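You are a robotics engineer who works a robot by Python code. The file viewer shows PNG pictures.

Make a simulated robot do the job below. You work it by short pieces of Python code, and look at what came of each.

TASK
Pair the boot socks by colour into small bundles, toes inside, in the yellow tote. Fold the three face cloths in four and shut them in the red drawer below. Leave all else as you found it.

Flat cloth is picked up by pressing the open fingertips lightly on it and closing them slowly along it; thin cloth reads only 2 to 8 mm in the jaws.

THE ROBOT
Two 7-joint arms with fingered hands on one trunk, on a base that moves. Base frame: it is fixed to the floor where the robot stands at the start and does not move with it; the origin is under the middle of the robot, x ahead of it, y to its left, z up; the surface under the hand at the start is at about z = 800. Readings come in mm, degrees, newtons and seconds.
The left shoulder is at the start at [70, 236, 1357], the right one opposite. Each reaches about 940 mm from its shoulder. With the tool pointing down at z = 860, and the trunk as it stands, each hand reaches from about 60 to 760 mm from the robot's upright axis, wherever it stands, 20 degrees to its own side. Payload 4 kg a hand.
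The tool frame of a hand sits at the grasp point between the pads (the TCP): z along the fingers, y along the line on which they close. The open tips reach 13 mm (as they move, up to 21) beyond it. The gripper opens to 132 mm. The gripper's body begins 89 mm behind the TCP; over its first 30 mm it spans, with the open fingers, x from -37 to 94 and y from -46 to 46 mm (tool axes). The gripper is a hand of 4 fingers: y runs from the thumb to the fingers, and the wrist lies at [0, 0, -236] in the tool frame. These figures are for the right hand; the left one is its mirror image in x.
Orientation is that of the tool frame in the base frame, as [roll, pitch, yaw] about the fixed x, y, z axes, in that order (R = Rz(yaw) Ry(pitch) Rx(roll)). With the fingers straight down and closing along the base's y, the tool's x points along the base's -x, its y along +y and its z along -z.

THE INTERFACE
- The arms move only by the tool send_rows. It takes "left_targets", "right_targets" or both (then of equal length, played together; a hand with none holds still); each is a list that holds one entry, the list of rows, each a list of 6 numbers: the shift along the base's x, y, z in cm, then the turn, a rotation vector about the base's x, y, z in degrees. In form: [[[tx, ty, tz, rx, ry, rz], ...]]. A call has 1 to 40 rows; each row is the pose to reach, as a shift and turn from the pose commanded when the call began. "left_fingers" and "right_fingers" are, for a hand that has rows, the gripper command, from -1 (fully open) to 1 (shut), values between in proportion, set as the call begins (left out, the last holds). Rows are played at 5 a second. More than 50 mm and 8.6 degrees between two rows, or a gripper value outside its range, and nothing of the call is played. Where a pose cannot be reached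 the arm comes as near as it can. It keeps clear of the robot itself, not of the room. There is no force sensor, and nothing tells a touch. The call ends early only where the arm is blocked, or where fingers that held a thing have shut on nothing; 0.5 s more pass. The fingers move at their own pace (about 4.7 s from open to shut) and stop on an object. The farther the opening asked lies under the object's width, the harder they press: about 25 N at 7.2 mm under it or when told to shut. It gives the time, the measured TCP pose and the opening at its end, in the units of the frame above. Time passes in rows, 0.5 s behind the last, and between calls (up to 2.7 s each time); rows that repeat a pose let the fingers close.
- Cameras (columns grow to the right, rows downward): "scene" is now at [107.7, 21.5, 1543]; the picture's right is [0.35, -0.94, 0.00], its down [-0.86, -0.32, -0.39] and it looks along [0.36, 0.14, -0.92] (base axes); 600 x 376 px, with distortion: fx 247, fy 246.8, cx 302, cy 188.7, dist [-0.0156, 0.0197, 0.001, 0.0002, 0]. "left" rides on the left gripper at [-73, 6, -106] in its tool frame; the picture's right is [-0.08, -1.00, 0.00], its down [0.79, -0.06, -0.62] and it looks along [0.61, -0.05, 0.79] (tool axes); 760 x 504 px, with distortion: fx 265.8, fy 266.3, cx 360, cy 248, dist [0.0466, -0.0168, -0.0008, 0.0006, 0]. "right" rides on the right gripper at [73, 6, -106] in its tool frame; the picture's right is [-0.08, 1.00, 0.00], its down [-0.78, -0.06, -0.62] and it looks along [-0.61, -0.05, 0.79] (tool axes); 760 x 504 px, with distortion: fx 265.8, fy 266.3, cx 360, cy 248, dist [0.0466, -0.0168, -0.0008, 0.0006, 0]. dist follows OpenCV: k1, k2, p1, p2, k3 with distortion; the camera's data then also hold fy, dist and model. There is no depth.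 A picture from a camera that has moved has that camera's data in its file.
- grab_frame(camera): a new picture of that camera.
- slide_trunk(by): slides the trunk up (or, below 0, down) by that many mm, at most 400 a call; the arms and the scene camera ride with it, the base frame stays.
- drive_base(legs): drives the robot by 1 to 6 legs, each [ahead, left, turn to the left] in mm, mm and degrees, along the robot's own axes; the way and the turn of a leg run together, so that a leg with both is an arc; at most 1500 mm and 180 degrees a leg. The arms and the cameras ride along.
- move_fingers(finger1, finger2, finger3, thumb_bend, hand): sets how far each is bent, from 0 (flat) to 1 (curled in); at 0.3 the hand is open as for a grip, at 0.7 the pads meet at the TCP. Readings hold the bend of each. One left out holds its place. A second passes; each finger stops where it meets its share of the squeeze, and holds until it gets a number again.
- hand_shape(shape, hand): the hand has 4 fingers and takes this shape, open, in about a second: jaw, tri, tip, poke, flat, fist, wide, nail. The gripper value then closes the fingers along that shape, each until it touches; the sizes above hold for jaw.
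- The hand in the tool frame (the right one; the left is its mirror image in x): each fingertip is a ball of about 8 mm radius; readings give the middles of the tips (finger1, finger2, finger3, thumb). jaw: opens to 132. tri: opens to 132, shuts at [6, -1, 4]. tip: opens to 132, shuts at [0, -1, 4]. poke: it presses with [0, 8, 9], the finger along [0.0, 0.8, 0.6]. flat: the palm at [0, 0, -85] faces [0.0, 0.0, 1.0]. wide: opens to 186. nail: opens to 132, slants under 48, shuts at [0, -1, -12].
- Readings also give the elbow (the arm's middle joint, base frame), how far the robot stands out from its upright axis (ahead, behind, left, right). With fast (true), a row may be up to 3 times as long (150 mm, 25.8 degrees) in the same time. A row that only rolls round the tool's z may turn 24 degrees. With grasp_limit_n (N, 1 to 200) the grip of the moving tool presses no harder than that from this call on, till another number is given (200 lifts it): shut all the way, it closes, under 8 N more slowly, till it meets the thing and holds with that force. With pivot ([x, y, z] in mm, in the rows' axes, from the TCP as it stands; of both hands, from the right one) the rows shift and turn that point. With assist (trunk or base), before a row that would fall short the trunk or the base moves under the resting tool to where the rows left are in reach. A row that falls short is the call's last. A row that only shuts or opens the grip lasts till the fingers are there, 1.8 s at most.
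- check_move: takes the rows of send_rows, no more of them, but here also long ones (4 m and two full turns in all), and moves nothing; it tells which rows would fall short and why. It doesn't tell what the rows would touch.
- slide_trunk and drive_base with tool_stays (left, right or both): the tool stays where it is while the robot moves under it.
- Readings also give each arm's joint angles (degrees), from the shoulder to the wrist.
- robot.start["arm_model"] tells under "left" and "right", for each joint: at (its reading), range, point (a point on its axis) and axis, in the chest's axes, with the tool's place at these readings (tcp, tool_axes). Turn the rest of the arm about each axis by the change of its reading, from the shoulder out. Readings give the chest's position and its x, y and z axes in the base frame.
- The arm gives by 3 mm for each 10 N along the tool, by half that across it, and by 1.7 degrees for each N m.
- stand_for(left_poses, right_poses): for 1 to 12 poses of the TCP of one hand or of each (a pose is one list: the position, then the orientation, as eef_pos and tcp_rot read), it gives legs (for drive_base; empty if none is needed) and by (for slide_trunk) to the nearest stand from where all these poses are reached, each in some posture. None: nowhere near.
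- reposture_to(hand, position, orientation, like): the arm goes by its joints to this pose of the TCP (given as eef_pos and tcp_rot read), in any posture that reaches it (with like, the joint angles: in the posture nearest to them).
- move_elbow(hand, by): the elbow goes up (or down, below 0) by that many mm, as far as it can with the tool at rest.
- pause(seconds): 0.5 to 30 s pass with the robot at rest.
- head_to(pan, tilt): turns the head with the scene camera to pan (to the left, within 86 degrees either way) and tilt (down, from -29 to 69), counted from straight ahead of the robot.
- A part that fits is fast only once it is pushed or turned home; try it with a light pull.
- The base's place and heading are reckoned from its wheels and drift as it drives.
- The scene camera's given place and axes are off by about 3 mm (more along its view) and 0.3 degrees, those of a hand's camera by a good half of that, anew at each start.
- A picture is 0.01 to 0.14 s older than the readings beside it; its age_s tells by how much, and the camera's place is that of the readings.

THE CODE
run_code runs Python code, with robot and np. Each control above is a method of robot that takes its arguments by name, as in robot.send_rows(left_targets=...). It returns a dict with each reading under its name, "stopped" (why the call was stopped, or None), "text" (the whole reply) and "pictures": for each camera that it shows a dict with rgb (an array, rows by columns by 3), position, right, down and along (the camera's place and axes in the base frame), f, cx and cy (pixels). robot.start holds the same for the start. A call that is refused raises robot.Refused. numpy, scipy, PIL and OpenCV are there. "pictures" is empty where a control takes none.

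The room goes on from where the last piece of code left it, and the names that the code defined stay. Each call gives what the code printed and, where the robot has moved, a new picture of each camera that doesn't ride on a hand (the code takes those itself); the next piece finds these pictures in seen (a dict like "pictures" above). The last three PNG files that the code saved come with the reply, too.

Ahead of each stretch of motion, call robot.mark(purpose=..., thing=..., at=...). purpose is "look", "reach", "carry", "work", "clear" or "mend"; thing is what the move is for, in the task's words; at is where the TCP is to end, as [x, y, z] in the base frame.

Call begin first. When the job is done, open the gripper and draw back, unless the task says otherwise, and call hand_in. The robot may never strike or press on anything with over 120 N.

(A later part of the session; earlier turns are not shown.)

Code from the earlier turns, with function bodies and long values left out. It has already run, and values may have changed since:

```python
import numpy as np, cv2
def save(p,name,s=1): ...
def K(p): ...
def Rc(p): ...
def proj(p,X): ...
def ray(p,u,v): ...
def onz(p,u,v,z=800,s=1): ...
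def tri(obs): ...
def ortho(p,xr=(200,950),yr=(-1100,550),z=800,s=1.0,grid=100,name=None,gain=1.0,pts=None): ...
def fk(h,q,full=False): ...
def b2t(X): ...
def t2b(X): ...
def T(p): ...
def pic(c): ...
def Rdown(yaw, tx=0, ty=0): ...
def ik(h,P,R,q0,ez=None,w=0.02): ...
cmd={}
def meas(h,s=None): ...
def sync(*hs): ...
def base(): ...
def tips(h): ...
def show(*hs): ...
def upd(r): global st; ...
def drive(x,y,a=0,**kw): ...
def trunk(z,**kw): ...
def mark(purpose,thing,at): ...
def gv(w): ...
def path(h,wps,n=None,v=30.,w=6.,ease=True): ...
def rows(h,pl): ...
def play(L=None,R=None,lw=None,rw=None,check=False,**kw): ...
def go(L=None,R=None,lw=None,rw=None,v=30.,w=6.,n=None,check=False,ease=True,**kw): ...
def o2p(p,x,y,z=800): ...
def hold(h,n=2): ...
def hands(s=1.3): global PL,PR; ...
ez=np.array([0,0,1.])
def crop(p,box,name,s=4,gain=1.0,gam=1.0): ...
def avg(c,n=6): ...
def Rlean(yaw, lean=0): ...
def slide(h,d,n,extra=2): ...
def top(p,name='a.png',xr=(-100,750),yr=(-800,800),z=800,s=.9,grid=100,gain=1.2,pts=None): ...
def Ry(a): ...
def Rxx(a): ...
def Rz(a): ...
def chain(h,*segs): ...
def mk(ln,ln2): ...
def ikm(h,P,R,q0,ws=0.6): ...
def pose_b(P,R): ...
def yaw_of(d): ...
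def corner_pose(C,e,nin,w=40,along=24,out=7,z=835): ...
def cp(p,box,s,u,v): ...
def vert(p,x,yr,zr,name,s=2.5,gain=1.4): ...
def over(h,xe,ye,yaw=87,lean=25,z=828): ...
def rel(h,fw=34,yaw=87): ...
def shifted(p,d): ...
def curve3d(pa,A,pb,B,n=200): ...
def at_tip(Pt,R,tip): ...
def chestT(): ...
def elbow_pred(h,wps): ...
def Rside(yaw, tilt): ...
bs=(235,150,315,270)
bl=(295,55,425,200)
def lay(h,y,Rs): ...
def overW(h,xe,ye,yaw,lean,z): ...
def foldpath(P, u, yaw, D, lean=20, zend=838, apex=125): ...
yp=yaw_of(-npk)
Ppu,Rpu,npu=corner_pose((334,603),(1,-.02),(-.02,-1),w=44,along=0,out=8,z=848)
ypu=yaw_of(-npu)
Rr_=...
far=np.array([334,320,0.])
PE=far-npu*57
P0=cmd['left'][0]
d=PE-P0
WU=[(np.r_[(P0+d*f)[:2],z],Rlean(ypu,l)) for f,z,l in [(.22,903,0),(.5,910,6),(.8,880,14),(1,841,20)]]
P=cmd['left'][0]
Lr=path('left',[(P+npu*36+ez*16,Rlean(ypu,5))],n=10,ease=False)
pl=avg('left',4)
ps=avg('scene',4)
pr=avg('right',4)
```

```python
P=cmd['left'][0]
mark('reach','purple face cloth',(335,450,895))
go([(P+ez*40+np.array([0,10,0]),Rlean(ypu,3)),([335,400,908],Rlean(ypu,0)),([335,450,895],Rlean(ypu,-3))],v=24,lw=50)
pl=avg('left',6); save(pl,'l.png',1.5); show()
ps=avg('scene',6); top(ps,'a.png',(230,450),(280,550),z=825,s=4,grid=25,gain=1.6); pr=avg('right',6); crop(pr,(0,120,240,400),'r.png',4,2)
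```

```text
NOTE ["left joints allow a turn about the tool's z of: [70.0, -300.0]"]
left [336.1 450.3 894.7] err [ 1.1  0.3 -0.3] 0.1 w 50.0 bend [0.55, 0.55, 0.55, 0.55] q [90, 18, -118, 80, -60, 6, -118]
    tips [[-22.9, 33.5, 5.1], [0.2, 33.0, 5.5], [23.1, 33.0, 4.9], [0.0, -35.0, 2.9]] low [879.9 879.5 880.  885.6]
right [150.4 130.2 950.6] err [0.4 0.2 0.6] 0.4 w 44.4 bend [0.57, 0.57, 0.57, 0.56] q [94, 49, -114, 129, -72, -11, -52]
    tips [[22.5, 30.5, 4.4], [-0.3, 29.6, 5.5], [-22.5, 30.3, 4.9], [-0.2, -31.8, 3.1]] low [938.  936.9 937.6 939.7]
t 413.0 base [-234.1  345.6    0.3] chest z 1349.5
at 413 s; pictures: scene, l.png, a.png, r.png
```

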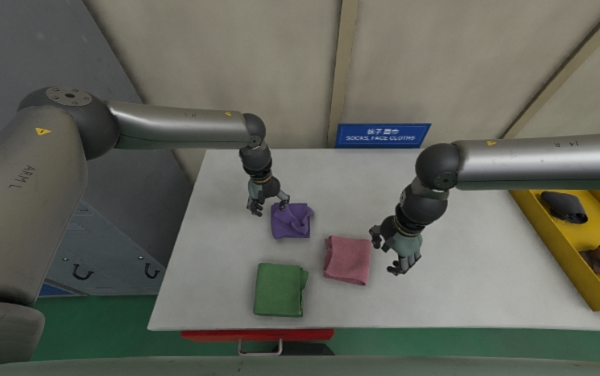

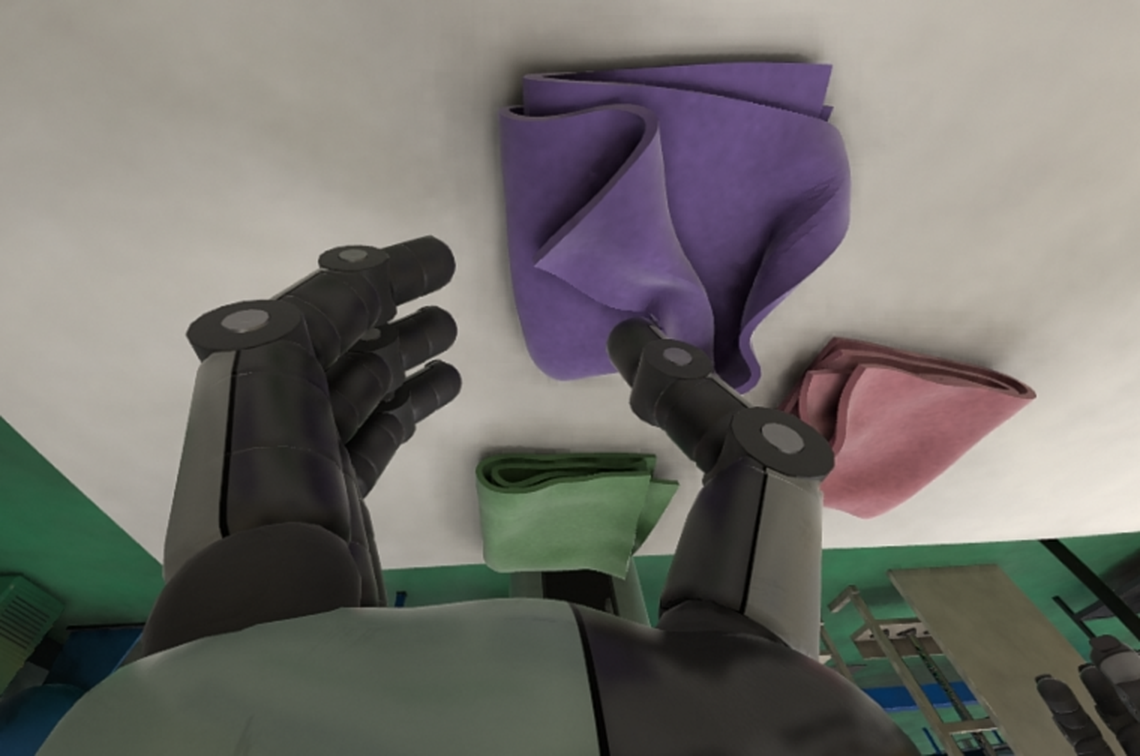

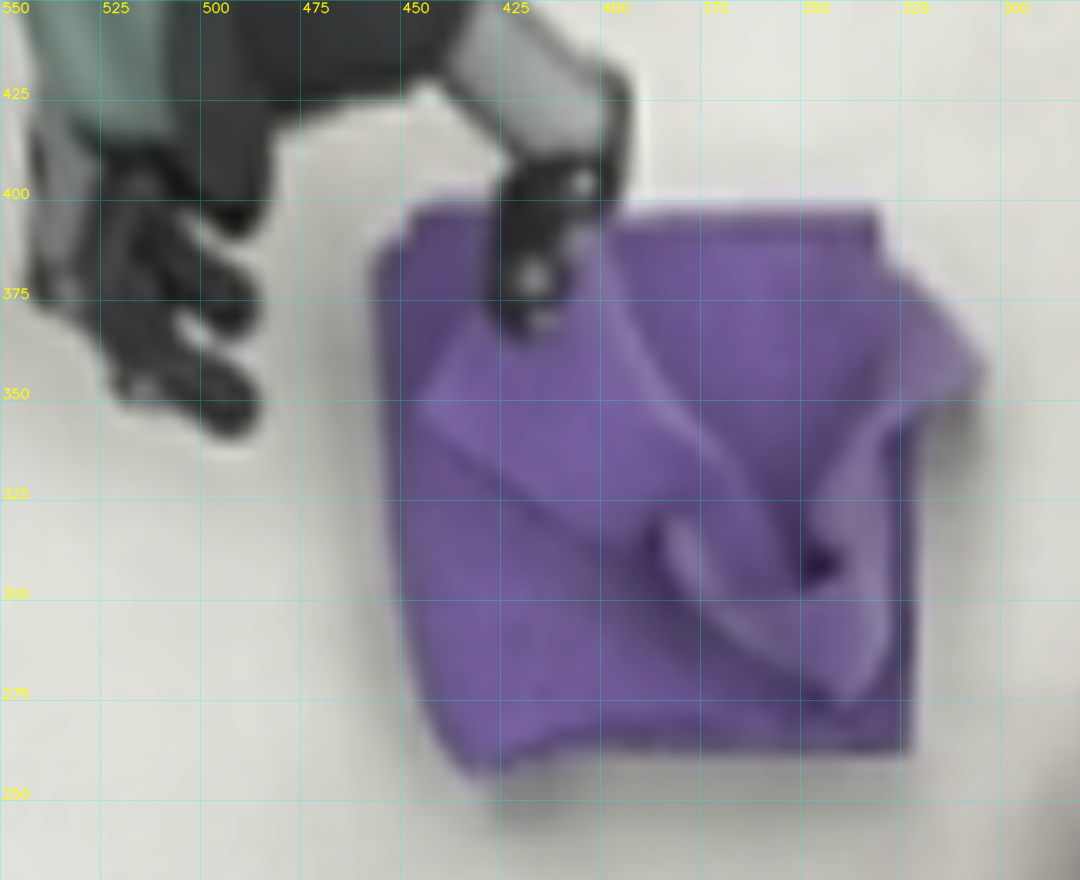

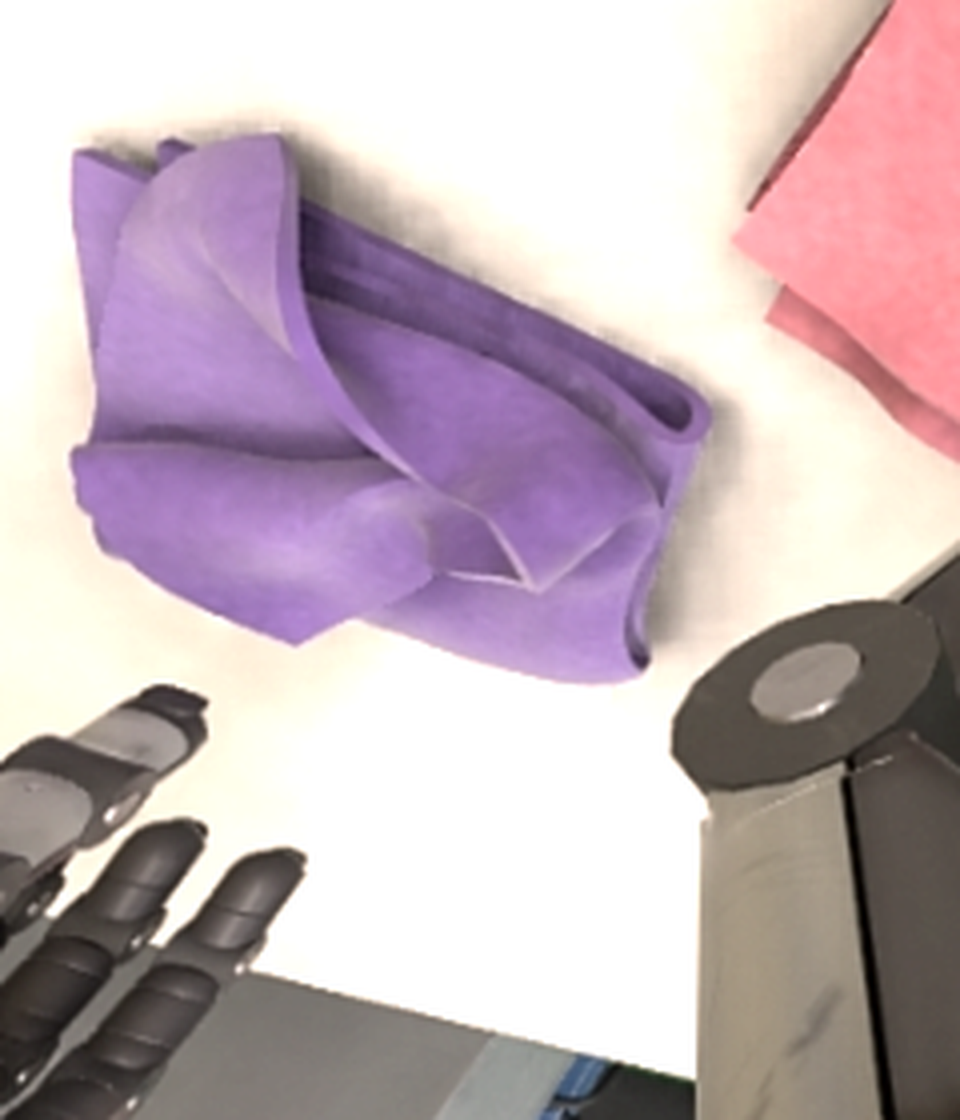

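```python
br=(0,120,240,400)
def S(u,v): # from the ortho picture back to the scene camera
    X=np.array([450-v/4,550-u/4,825.]); uv=proj(ps,X[None])[0]; return (ps,uv[0],uv[1])
print('corner',tri([(pl,534,266,1.5),cp(pr,br,4,297,645),S(418,408)]),tri([(pl,534,266,1.5),cp(pr,br,4,297,645)]))
print('hinge far',tri([(pl,655,118,1.5),cp(pr,br,4,75,455)]))
print('near end tip',tri([(pl,745,392,1.5),cp(pr,br,4,535,588)]), tri([S(740,650),cp(pr,br,4,535,588)]))
print('edge kink',tri([(pl,655,318,1.5),cp(pr,br,4,430,570)]))
print('inner corner',tri([S(985,372),cp(pr,br,4,285,137)]))
print('fold far',tri([(pl,503,110,1.5),S(372,265)]))
print('fold near',tri([(pl,555,378,1.5),cp(pr,br,4,620,683)]))
crop(pl,(320,30,590,290),'l.png',4,2)
```

```text
corner (array([337.7, 447.1, 834.2]), [2.5, 4.3, 5.0]) (array([335.7, 450. , 830.8]), [1.2, 1.2])
hinge far (array([390.8, 408.3, 826.4]), [3.0, 3.0])
near end tip (array([277.5, 344.8, 855.6]), [6.9, 6.9]) (array([276.3, 364.4, 846.2]), [0.1, 0.1])
edge kink (array([308.7, 389.9, 832.1]), [3.8, 3.8])
inner corner (array([367.6, 302.7, 801.5]), [3.6, 3.6])
fold far (array([392.2, 461.2, 811.8]), [2.2, 2.2])
fold near (array([260.4, 433.5, 817.5]), [1.4, 1.4])
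at 413 s; pictures: l.png
```

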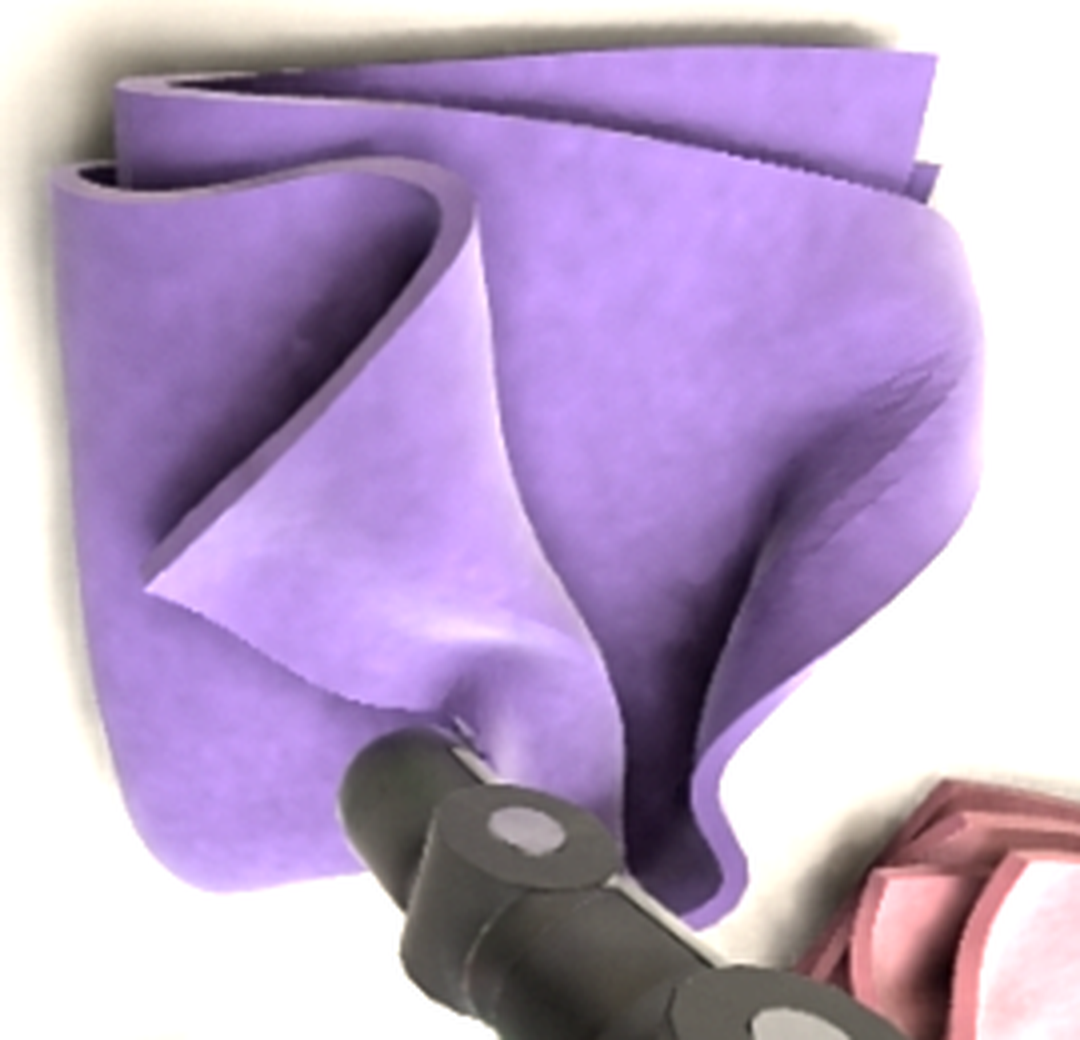

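```python
for u,v in [(502,150),(506,220),(511,290),(520,340),(535,368)]: print(onz(pl,u,v,814,1.5))
print('flap edge',[onz(pl,u,v,831,1.5).round() for u,v in [(534,266),(575,290),(615,308),(650,316)]])
def foldgrip(h,N,yaw,w=34,lean=-22,out=9,zlow=803):
    # N: point on the fold's nose; fingers outside on the table, thumb on top
    R=Rlean(yaw,lean); f=Rdown(yaw)[:,1]
    Pt=np.array([N[0],N[1],zlow+8])+f*out
    return at_tip(Pt,R,[0,w/2+8,5]),R,-f
Pf,Rf,nf=foldgrip('left',(308,451),9)
print(Pf, Pf+Rf@np.array([0,-27,3.5]))
print(go([(Pf+ez*25,Rf),(Pf,Rf)],check=True))
```

```text
[378.6 463.8 814. ]
[351.  462.1 814. ]
[316.5 459.5 814. ]
[286.1 454.2 814. ]
[266.6 444.9 814. ]
flap edge [array([337., 449., 831.]), array([326., 430., 831.]), array([317., 409., 831.]), array([313., 391., 831.])]
[309.9 438.8 825. ] [314.  412.8 831.9]
every row is in reach
True
at 413 s; pictures: scene
```

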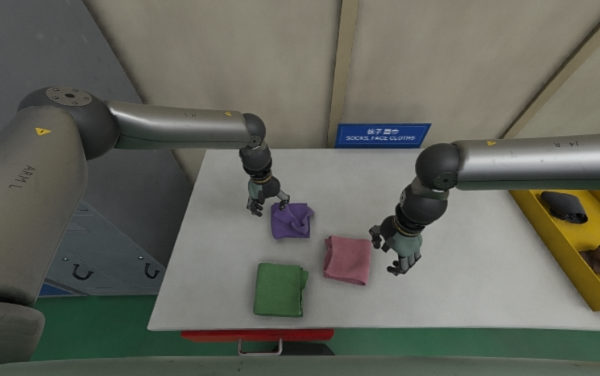

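```python
Pf,Rf,nf=foldgrip('left',(304,457.5),6,w=40,lean=-19,zlow=802)
print(Pf, Pf+Rf@np.array([0,-30,3.5]))
mark('reach','purple face cloth',Pf)
go([(Pf+ez*28-nf*5,Rf),(Pf,Rf)],lw=40,v=14)
pl=avg('left',2); save(pl,'a.png',1.5); show()
play(slide('left',nf*10,6,4),lw=0,grasp_limit_n=12)
pl=avg('left',4); save(pl,'l.png',1.5); show()
ps=avg('scene',4); crop(ps,(235,170,335,255),'s.png',10,1.6)
```

```text
[305.7 441.7 823.8] [308.7 412.4 830.3]
NOTE ["left joints allow a turn about the tool's z of: [70.0, -320.0]"]
left [306.6 442.9 824.2] err [0.9 1.2 0.4] 0.0 w 40.2 bend [0.58, 0.58, 0.58, 0.58] q [79, 30, -115, 84, -42, 2, -120]
    tips [[-22.9, 27.8, 4.8], [-0.3, 27.5, 4.5], [23.0, 27.0, 4.3], [-0.6, -30.5, 4.3]] low [802.6 803.  803.3 822.1]
right [150.  130.2 950.2] err [0.  0.2 0.2] 0.4 w 44.4 bend [0.57, 0.57, 0.57, 0.56] q [94, 49, -114, 129, -72, -11, -52]
    tips [[22.5, 30.5, 4.4], [-0.3, 29.6, 5.5], [-22.5, 30.3, 4.9], [-0.2, -31.8, 3.1]] low [937.6 936.5 937.2 939.3]
t 415.0 base [-234.1  345.6    0.3] chest z 1349.3
NOTE ["left joints allow a turn about the tool's z of: [70.0, -320.0]"]
left [307.5 433.2 823.5] err [ 0.8  1.4 -0.3] 0.1 w 4.5 bend [0.71, 0.69, 0.72, 0.63] q [78, 29, -115, 84, -42, 2, -119]
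    tips [[-22.7, 3.4, 5.9], [0.0, 8.3, 8.7], [23.0, 3.0, 5.7], [-0.5, -24.0, 5.0]] low [808.9 804.6 809.1 818.6]
right [150.2 130.2 950. ] err [ 0.2  0.2 -0. ] 0.4 w 44.4 bend [0.57, 0.57, 0.57, 0.56] q [94, 49, -114, 129, -72, -11, -52]
    tips [[22.5, 30.5, 4.4], [-0.3, 29.6, 5.5], [-22.5, 30.3, 4.9], [-0.2, -31.8, 3.1]] low [937.4 936.3 937.  939.1]
t 417.4 base [-234.1  345.6    0.3] chest z 1349.2
at 418 s; pictures: scene, a.png, l.png, s.png
```

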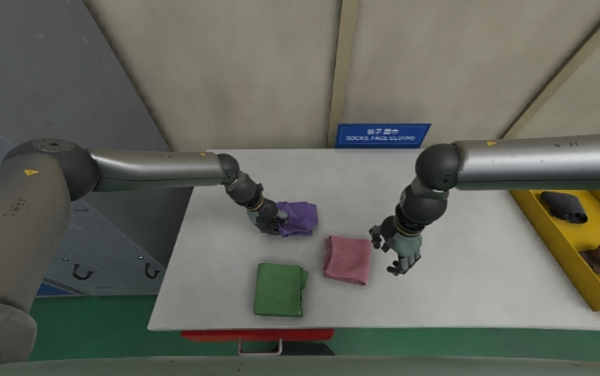

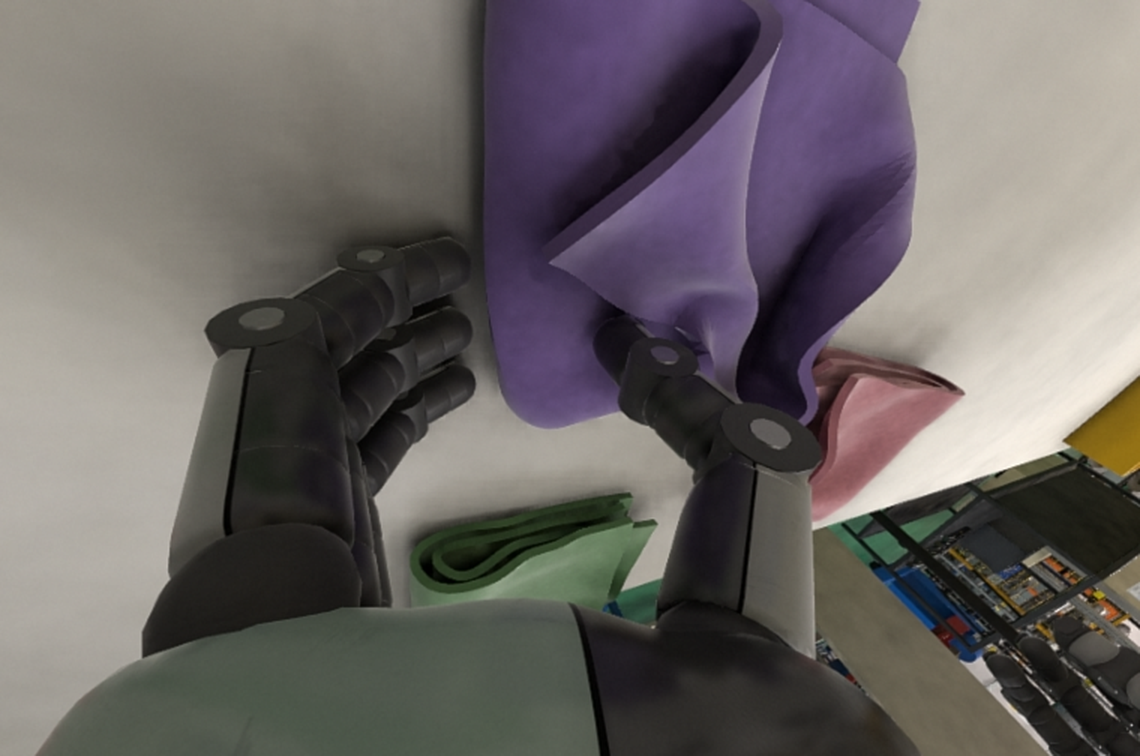

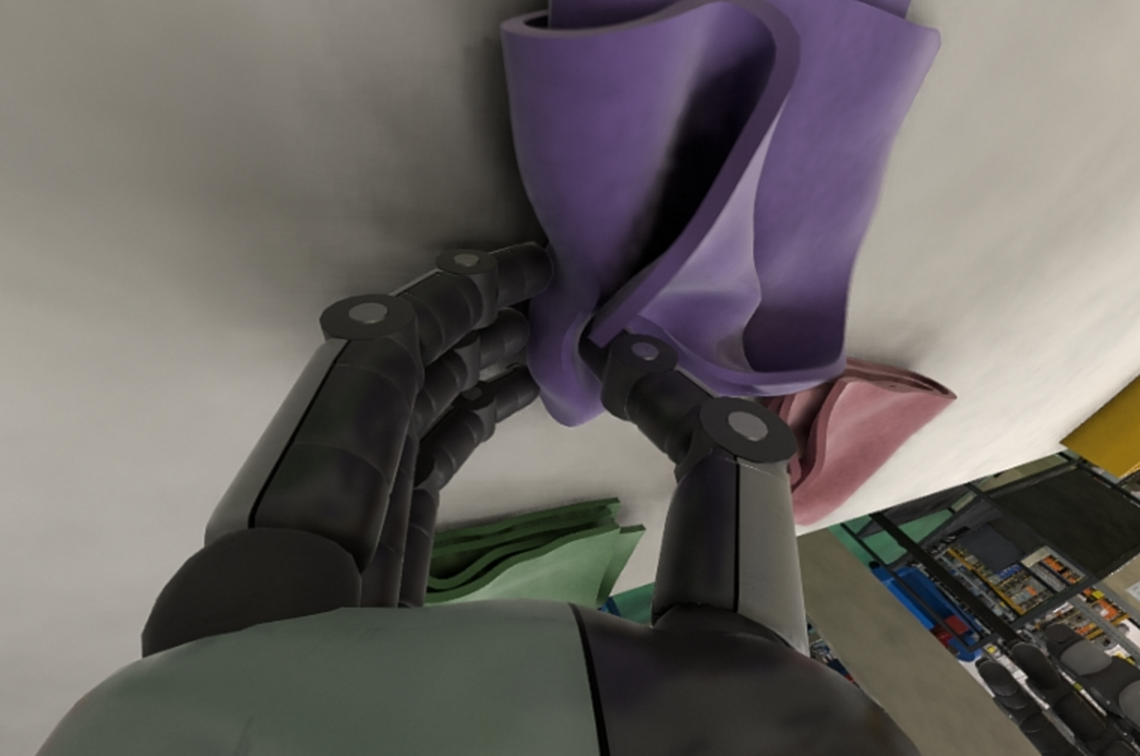

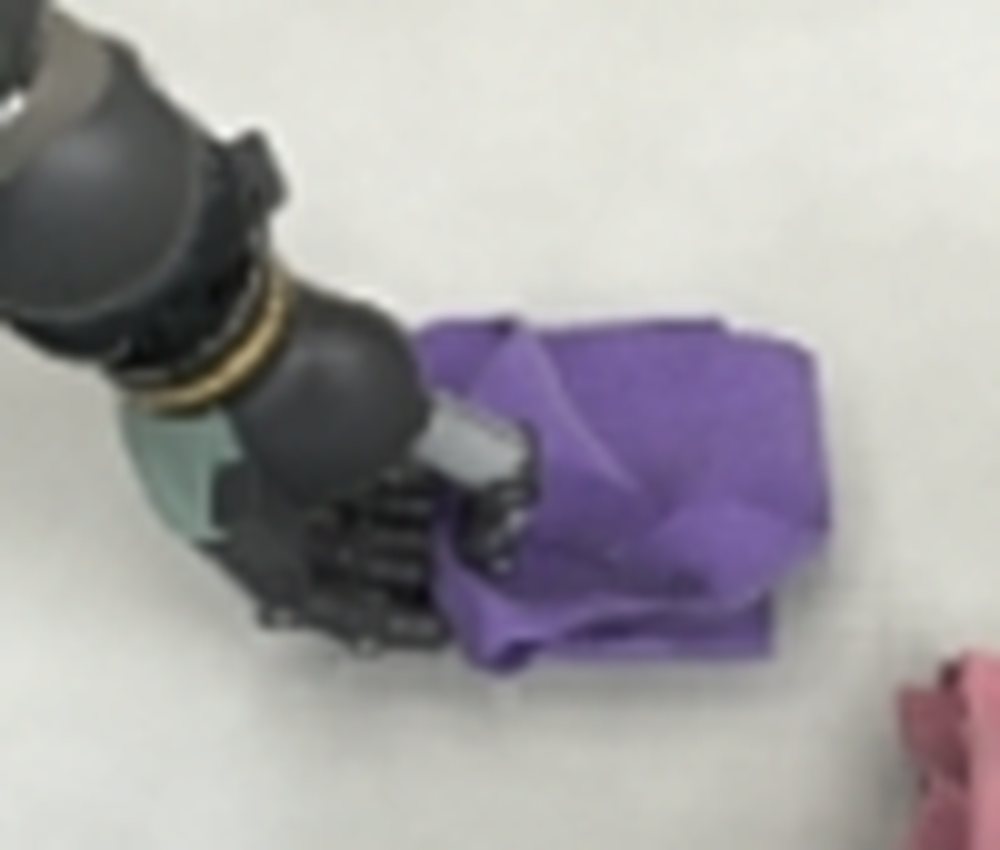

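```python
P=cmd['left'][0]
W=[(P+np.array([0,-3,25]),Rlean(6,-17)),(P+np.array([0,-15,85]),Rlean(6,-6)),([290,425,985],Rlean(5,6))]
if go(W,v=20,check=True):
    mark('carry','purple face cloth',(290,425,985))
    go(W,v=20)
pl=avg('left',4); save(pl,'l.png',1.5); show()
ps=avg('scene',4); crop(ps,(225,150,335,265),'s.png',9,1.6); pr=avg('right',4); save(pr,'r.png',1.5)
```

```text
every row is in reach
NOTE ["left joints allow a turn about the tool's z of: [90.0, -270.0]"]
left [291.2 426.1 984.7] err [ 1.2  1.1 -0.3] 0.3 w 3.8 bend [0.73, 0.7, 0.73, 0.64] q [101, 13, -116, 92, -72, 9, -98]
    tips [[-23.1, -0.2, 4.7], [0.3, 7.1, 6.9], [23.4, -1.4, 5.3], [-0.4, -18.7, 2.8]] low [971.9 970.6 971.4 972. ]
right [150.  129.6 949.7] err [-0.  -0.4 -0.3] 0.4 w 44.4 bend [0.57, 0.57, 0.57, 0.56] q [94, 49, -114, 129, -72, -11, -52]
    tips [[22.5, 30.5, 4.4], [-0.3, 29.6, 5.5], [-22.5, 30.3, 4.9], [-0.2, -31.8, 3.1]] low [937.1 936.  936.7 938.8]
t 420.6 base [-234.1  345.6    0.3] chest z 1350.6
at 421 s; pictures: scene, l.png, s.png, r.png
```

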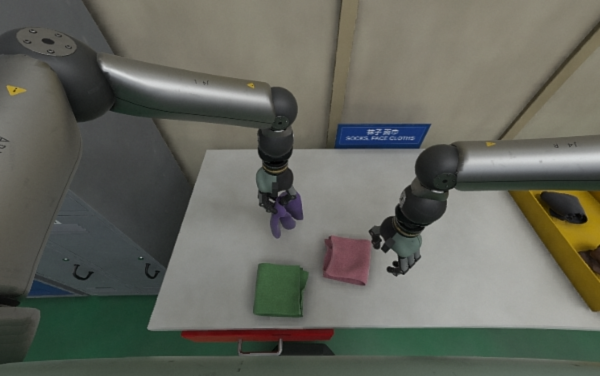

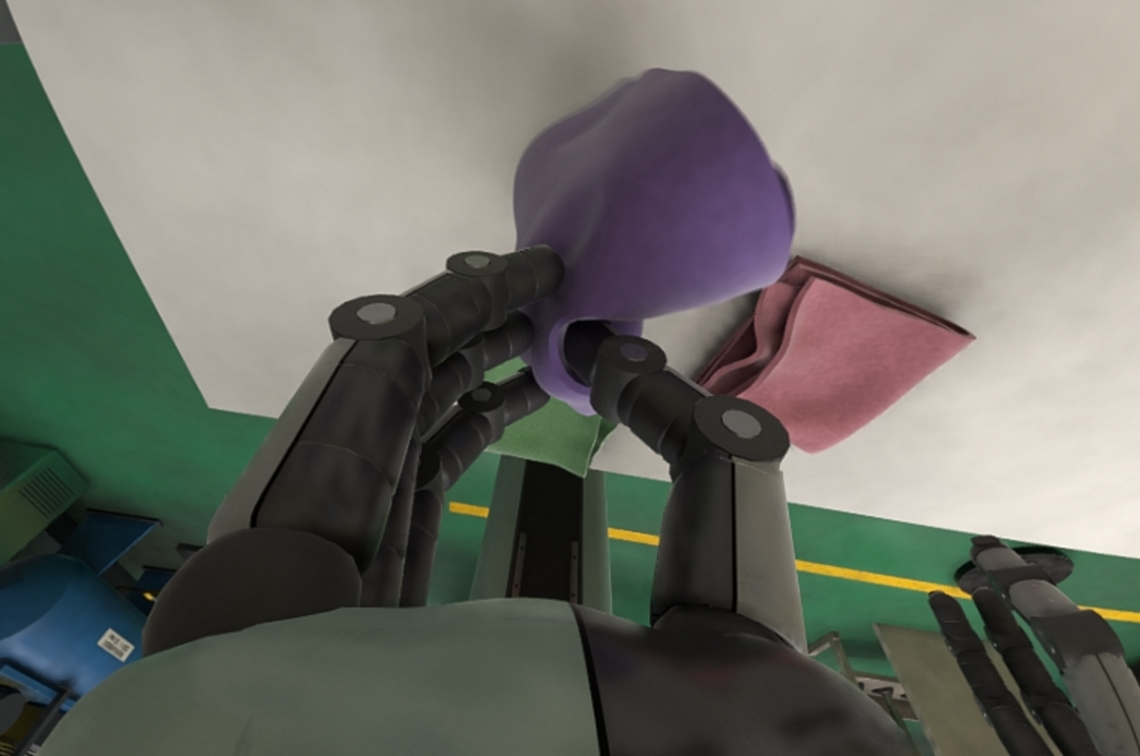

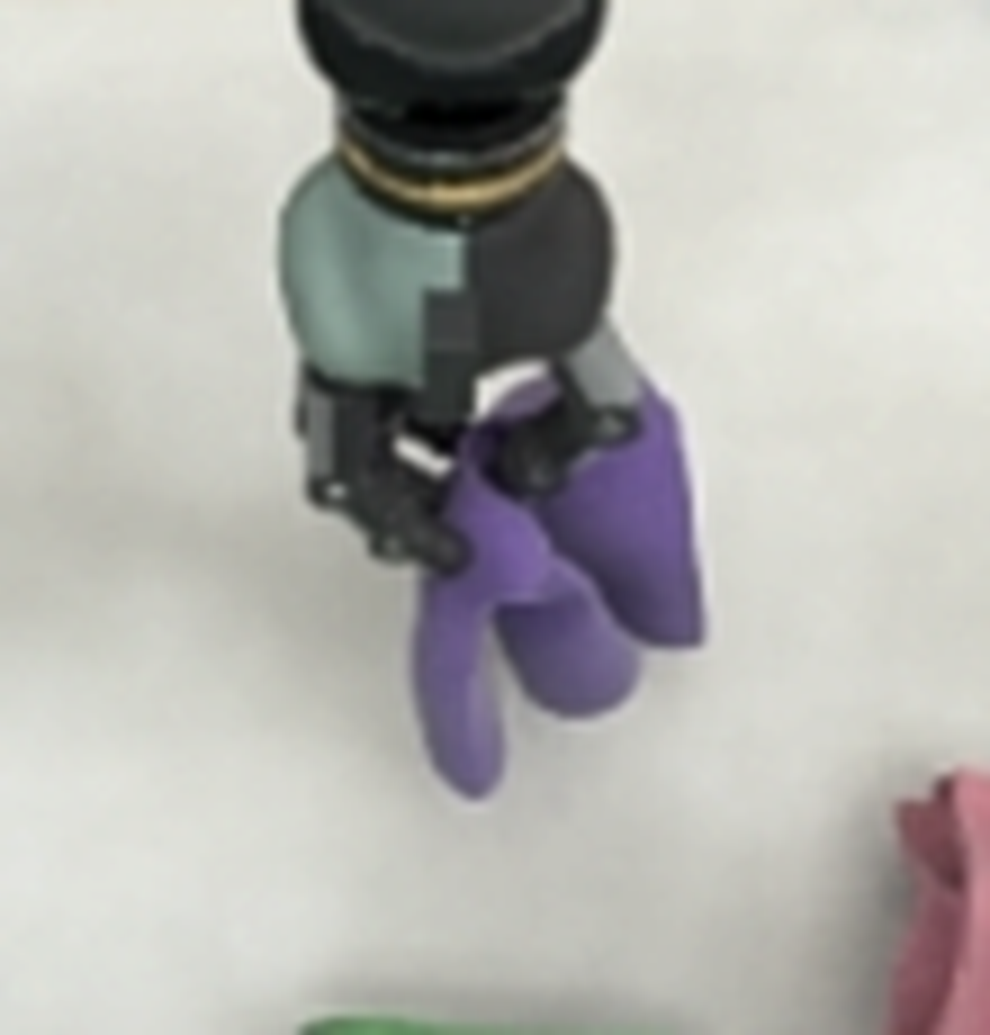

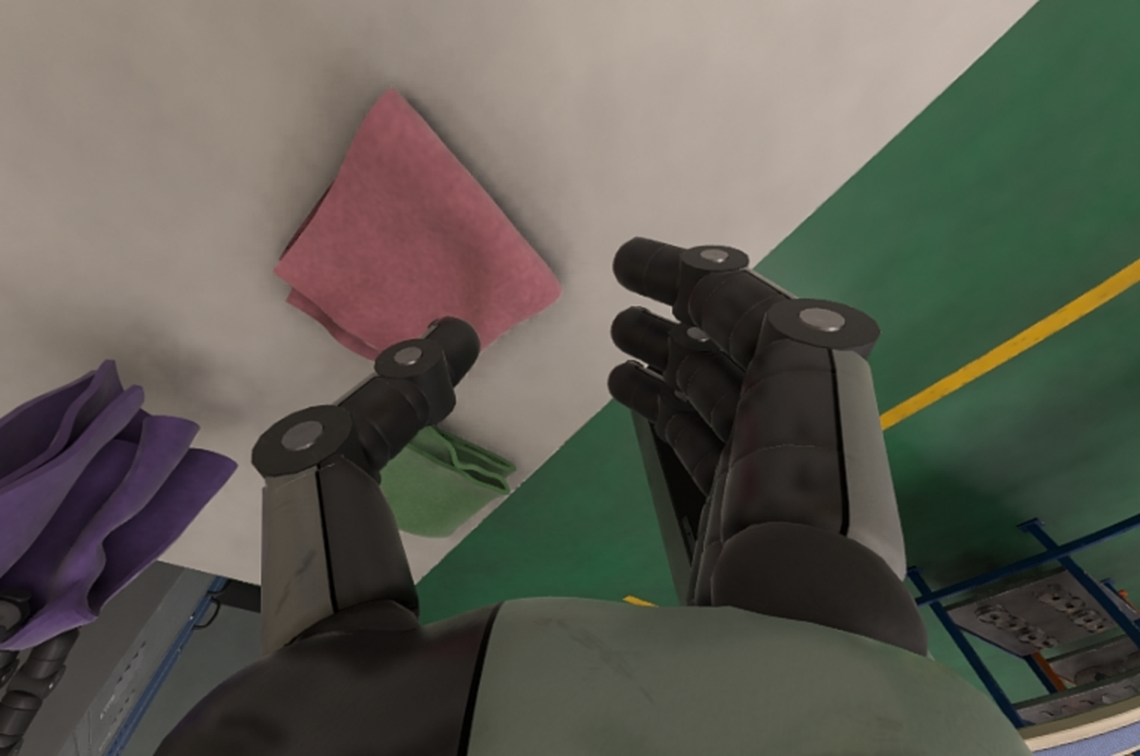

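```python
pr=avg('right',8); ps=avg('scene',8); pl=avg('left',8)
crop(pr,(0,225,170,450),'r.png',5,2.4); crop(ps,(250,175,320,250),'s.png',14,2.0); crop(pl,(320,30,550,290),'l.png',4,2)
```

```text
at 422 s; pictures: r.png, s.png, l.png
```

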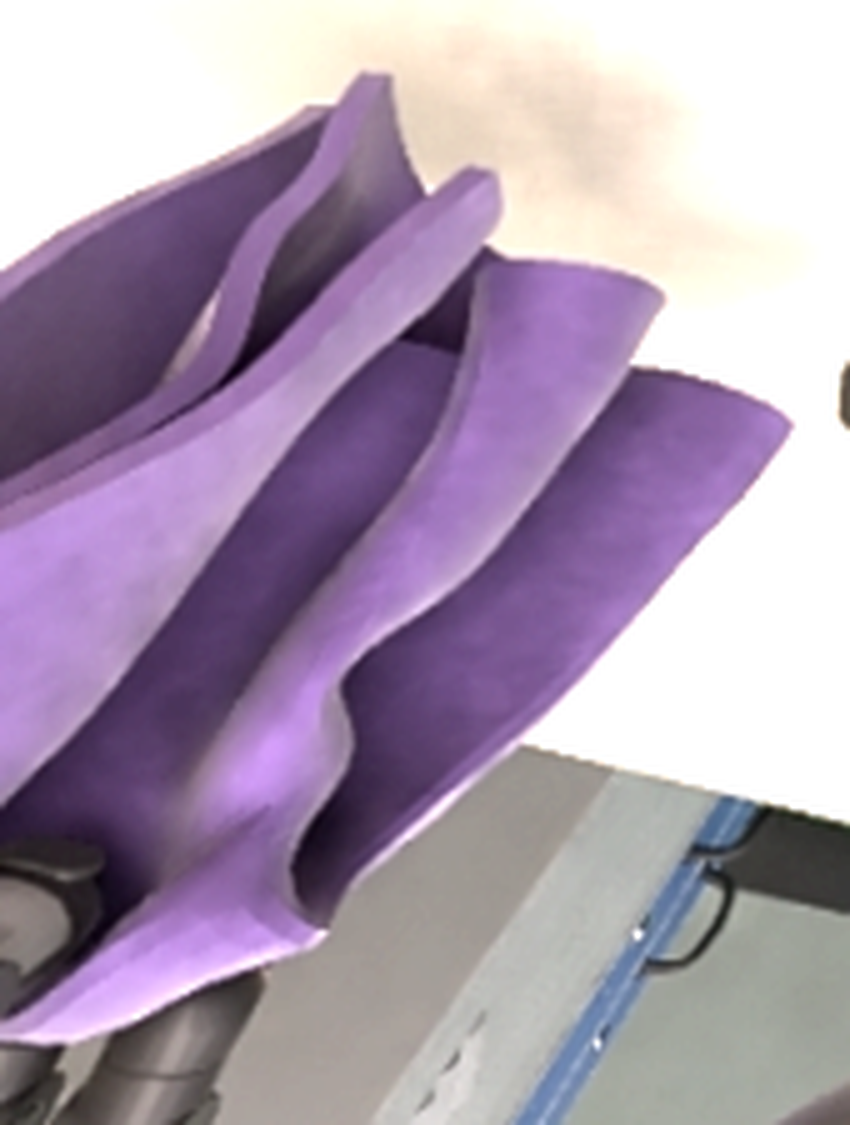

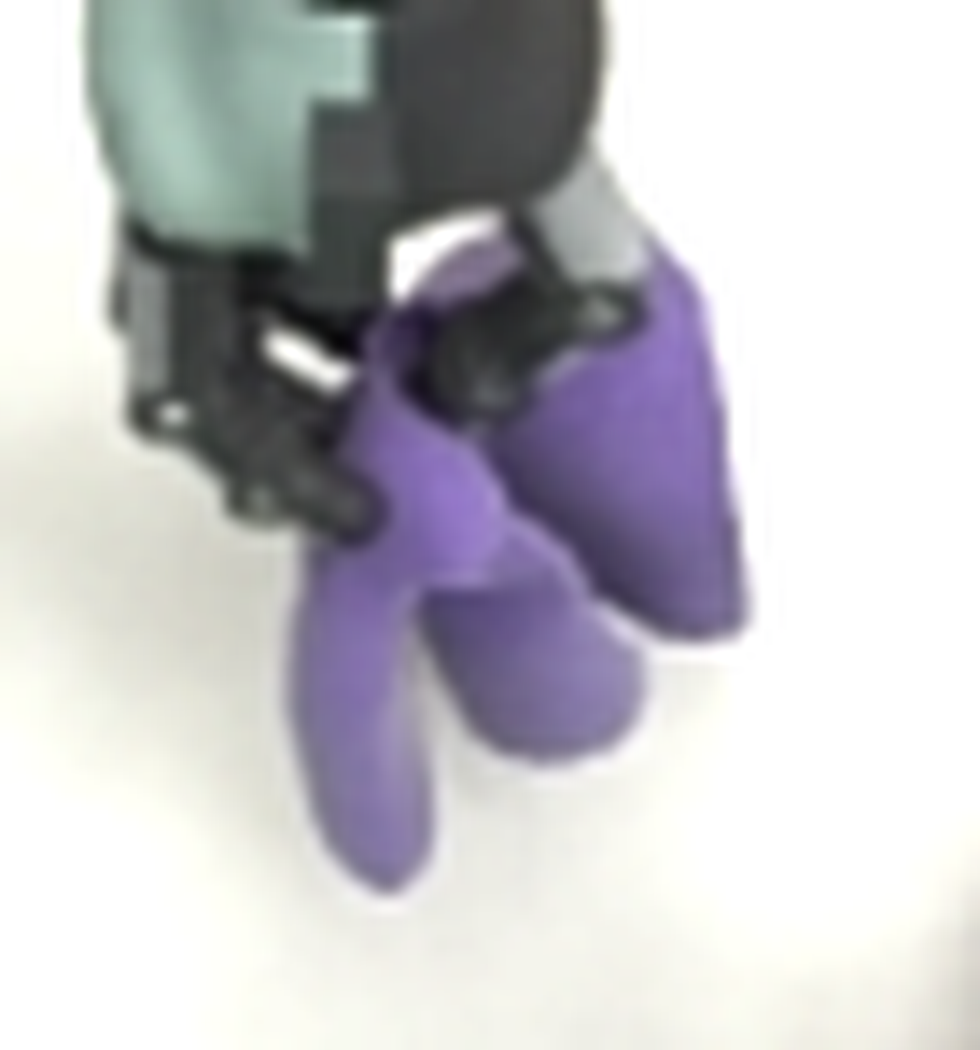

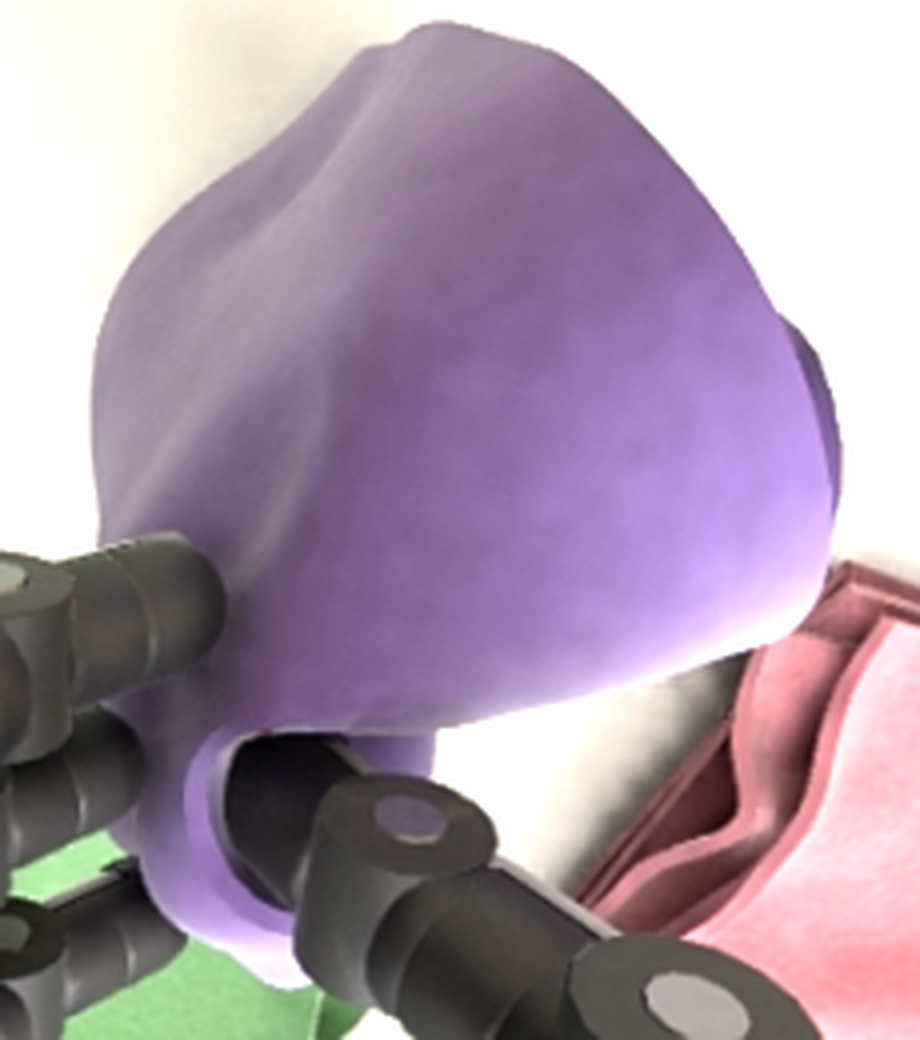

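```python
upd(robot.move_fingers(hand='left',finger1=0.66,finger2=0.76,finger3=0.66,thumb_bend=0.70))
show()
pr=avg('right',8); ps=avg('scene',8); pl=avg('left',8)
crop(pr,(0,200,200,450),'r.png',4,2.4); crop(ps,(245,165,320,250),'s.png',12,2.0); save(pl,'l.png',1.5)
```

```text
left [291.2 426.  984.5] err [ 1.2  1.  -0.5] 0.2 w 17.8 bend [0.69, 0.67, 0.69, 0.69] q [101, 13, -116, 92, -72, 9, -98]
    tips [[-22.7, 10.3, 5.3], [-0.5, 12.6, 7.7], [23.2, 9.3, 5.5], [0.5, -14.0, 5.6]] low [972.2 970.2 972.1 969.5]
right [150.  129.8 950. ] err [ 0.  -0.2 -0. ] 0.4 w 44.4 bend [0.57, 0.57, 0.57, 0.56] q [94, 49, -114, 129, -72, -11, -52]
    tips [[22.5, 30.5, 4.4], [-0.3, 29.6, 5.5], [-22.5, 30.3, 4.9], [-0.2, -31.8, 3.1]] low [937.4 936.3 937.  939.1]
t 423.6 base [-234.1  345.6    0.3] chest z 1350.7
at 424 s; pictures: scene, r.png, s.png, l.png
```

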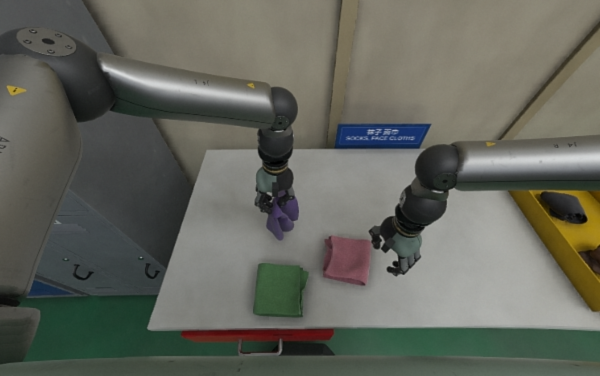

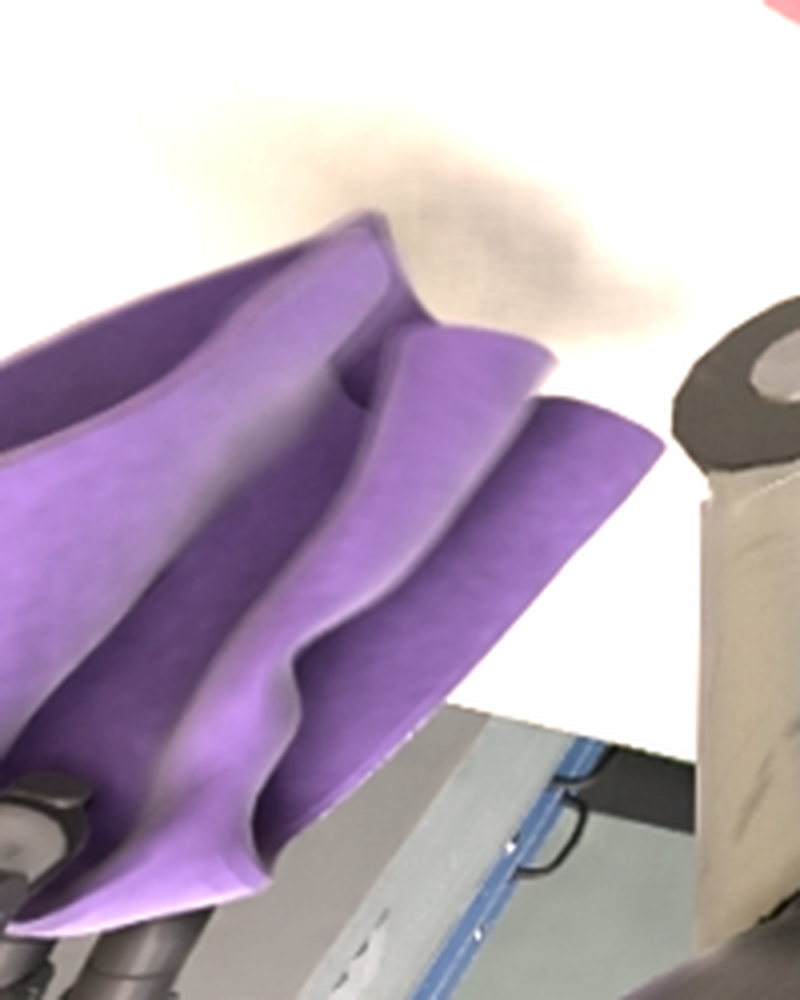

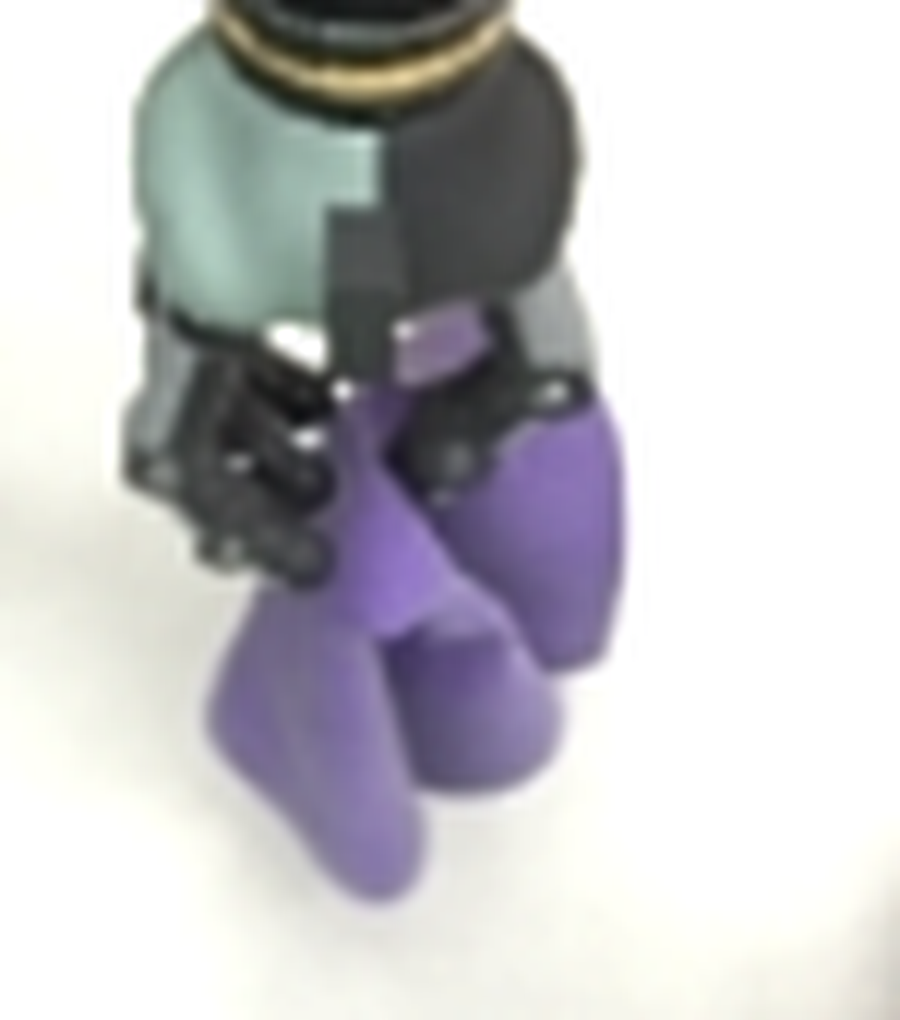

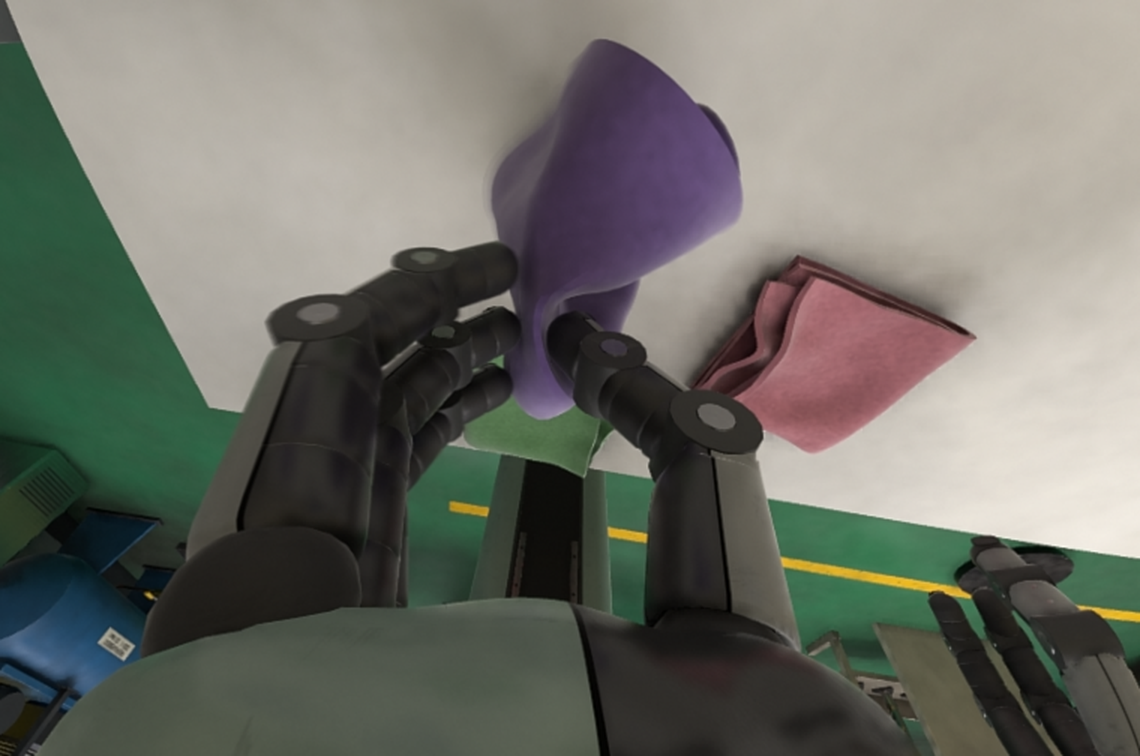

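```python
pr=avg('right',8); ps=avg('scene',8); pl=avg('left',8); upd(robot.grab_frame(camera='left')); show()
br=(0,200,200,450); bs=(245,165,320,250); bl=(300,10,530,290)
crop(pr,br,'r.png',4,2.4); crop(ps,bs,'s.png',12,2.0); crop(pl,bl,'l.png',4,2)
print(pr['position'],pl['position'],ps['position'])
```

```text
Traceback (most recent call last):
  File "code149", line 1, in <module>
    pr=avg('right',8); ps=avg('scene',8); pl=avg('left',8); upd(robot.grab_frame(camera='left')); show()
                                                                                                  ~~~~^^
  File "code12", line 20, in show
    P,R=meas(h)
        ~~~~^^^
  File "code12", line 8, in meas
    return b2t(s[h+'_eef_pos']),RT.T@Rot.from_euler('xyz',s[h+'_tcp_rot'],degrees=True).as_matrix()
               ~^^^^^^^^^^^^^^
KeyError: 'left_eef_pos'
at 426 s; pictures: none, as the robot has not moved
```

```python
upd(robot.pause(seconds=0.5)); show()
pr=avg('right',8); ps=avg('scene',8); pl=avg('left',8)
br=(0,200,200,450); bs=(245,165,320,250); bl=(300,10,530,290)
crop(pr,br,'r.png',4,2.4); crop(ps,bs,'s.png',12,2.0); crop(pl,bl,'l.png',4,2)
print(pr['position'],pl['position'],ps['position'])
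```

```text
left [291.2 426.  984.5] err [ 1.2  1.  -0.5] 0.2 w 21.3 bend [0.66, 0.67, 0.66, 0.69] q [101, 13, -116, 92, -72, 9, -98]
    tips [[-23.0, 14.9, 6.1], [-0.5, 12.6, 7.7], [22.9, 13.6, 5.2], [0.5, -14.0, 5.6]] low [971.9 970.2 972.8 969.5]
right [150.  129.8 950. ] err [ 0.  -0.2 -0. ] 0.4 w 44.4 bend [0.57, 0.57, 0.57, 0.56] q [94, 49, -114, 129, -72, -11, -52]
    tips [[22.5, 30.5, 4.4], [-0.3, 29.6, 5.5], [-22.5, 30.3, 4.9], [-0.2, -31.8, 3.1]] low [937.4 936.3 937.  939.1]
t 426.7 base [-234.1  345.6    0.3] chest z 1350.7
[ 192.3   68.3 1056.5] [ 365.6  426.3 1090.8] [-103.4  343.4 1554.7]
at 427 s; pictures: scene, r.png, s.png, l.png
```

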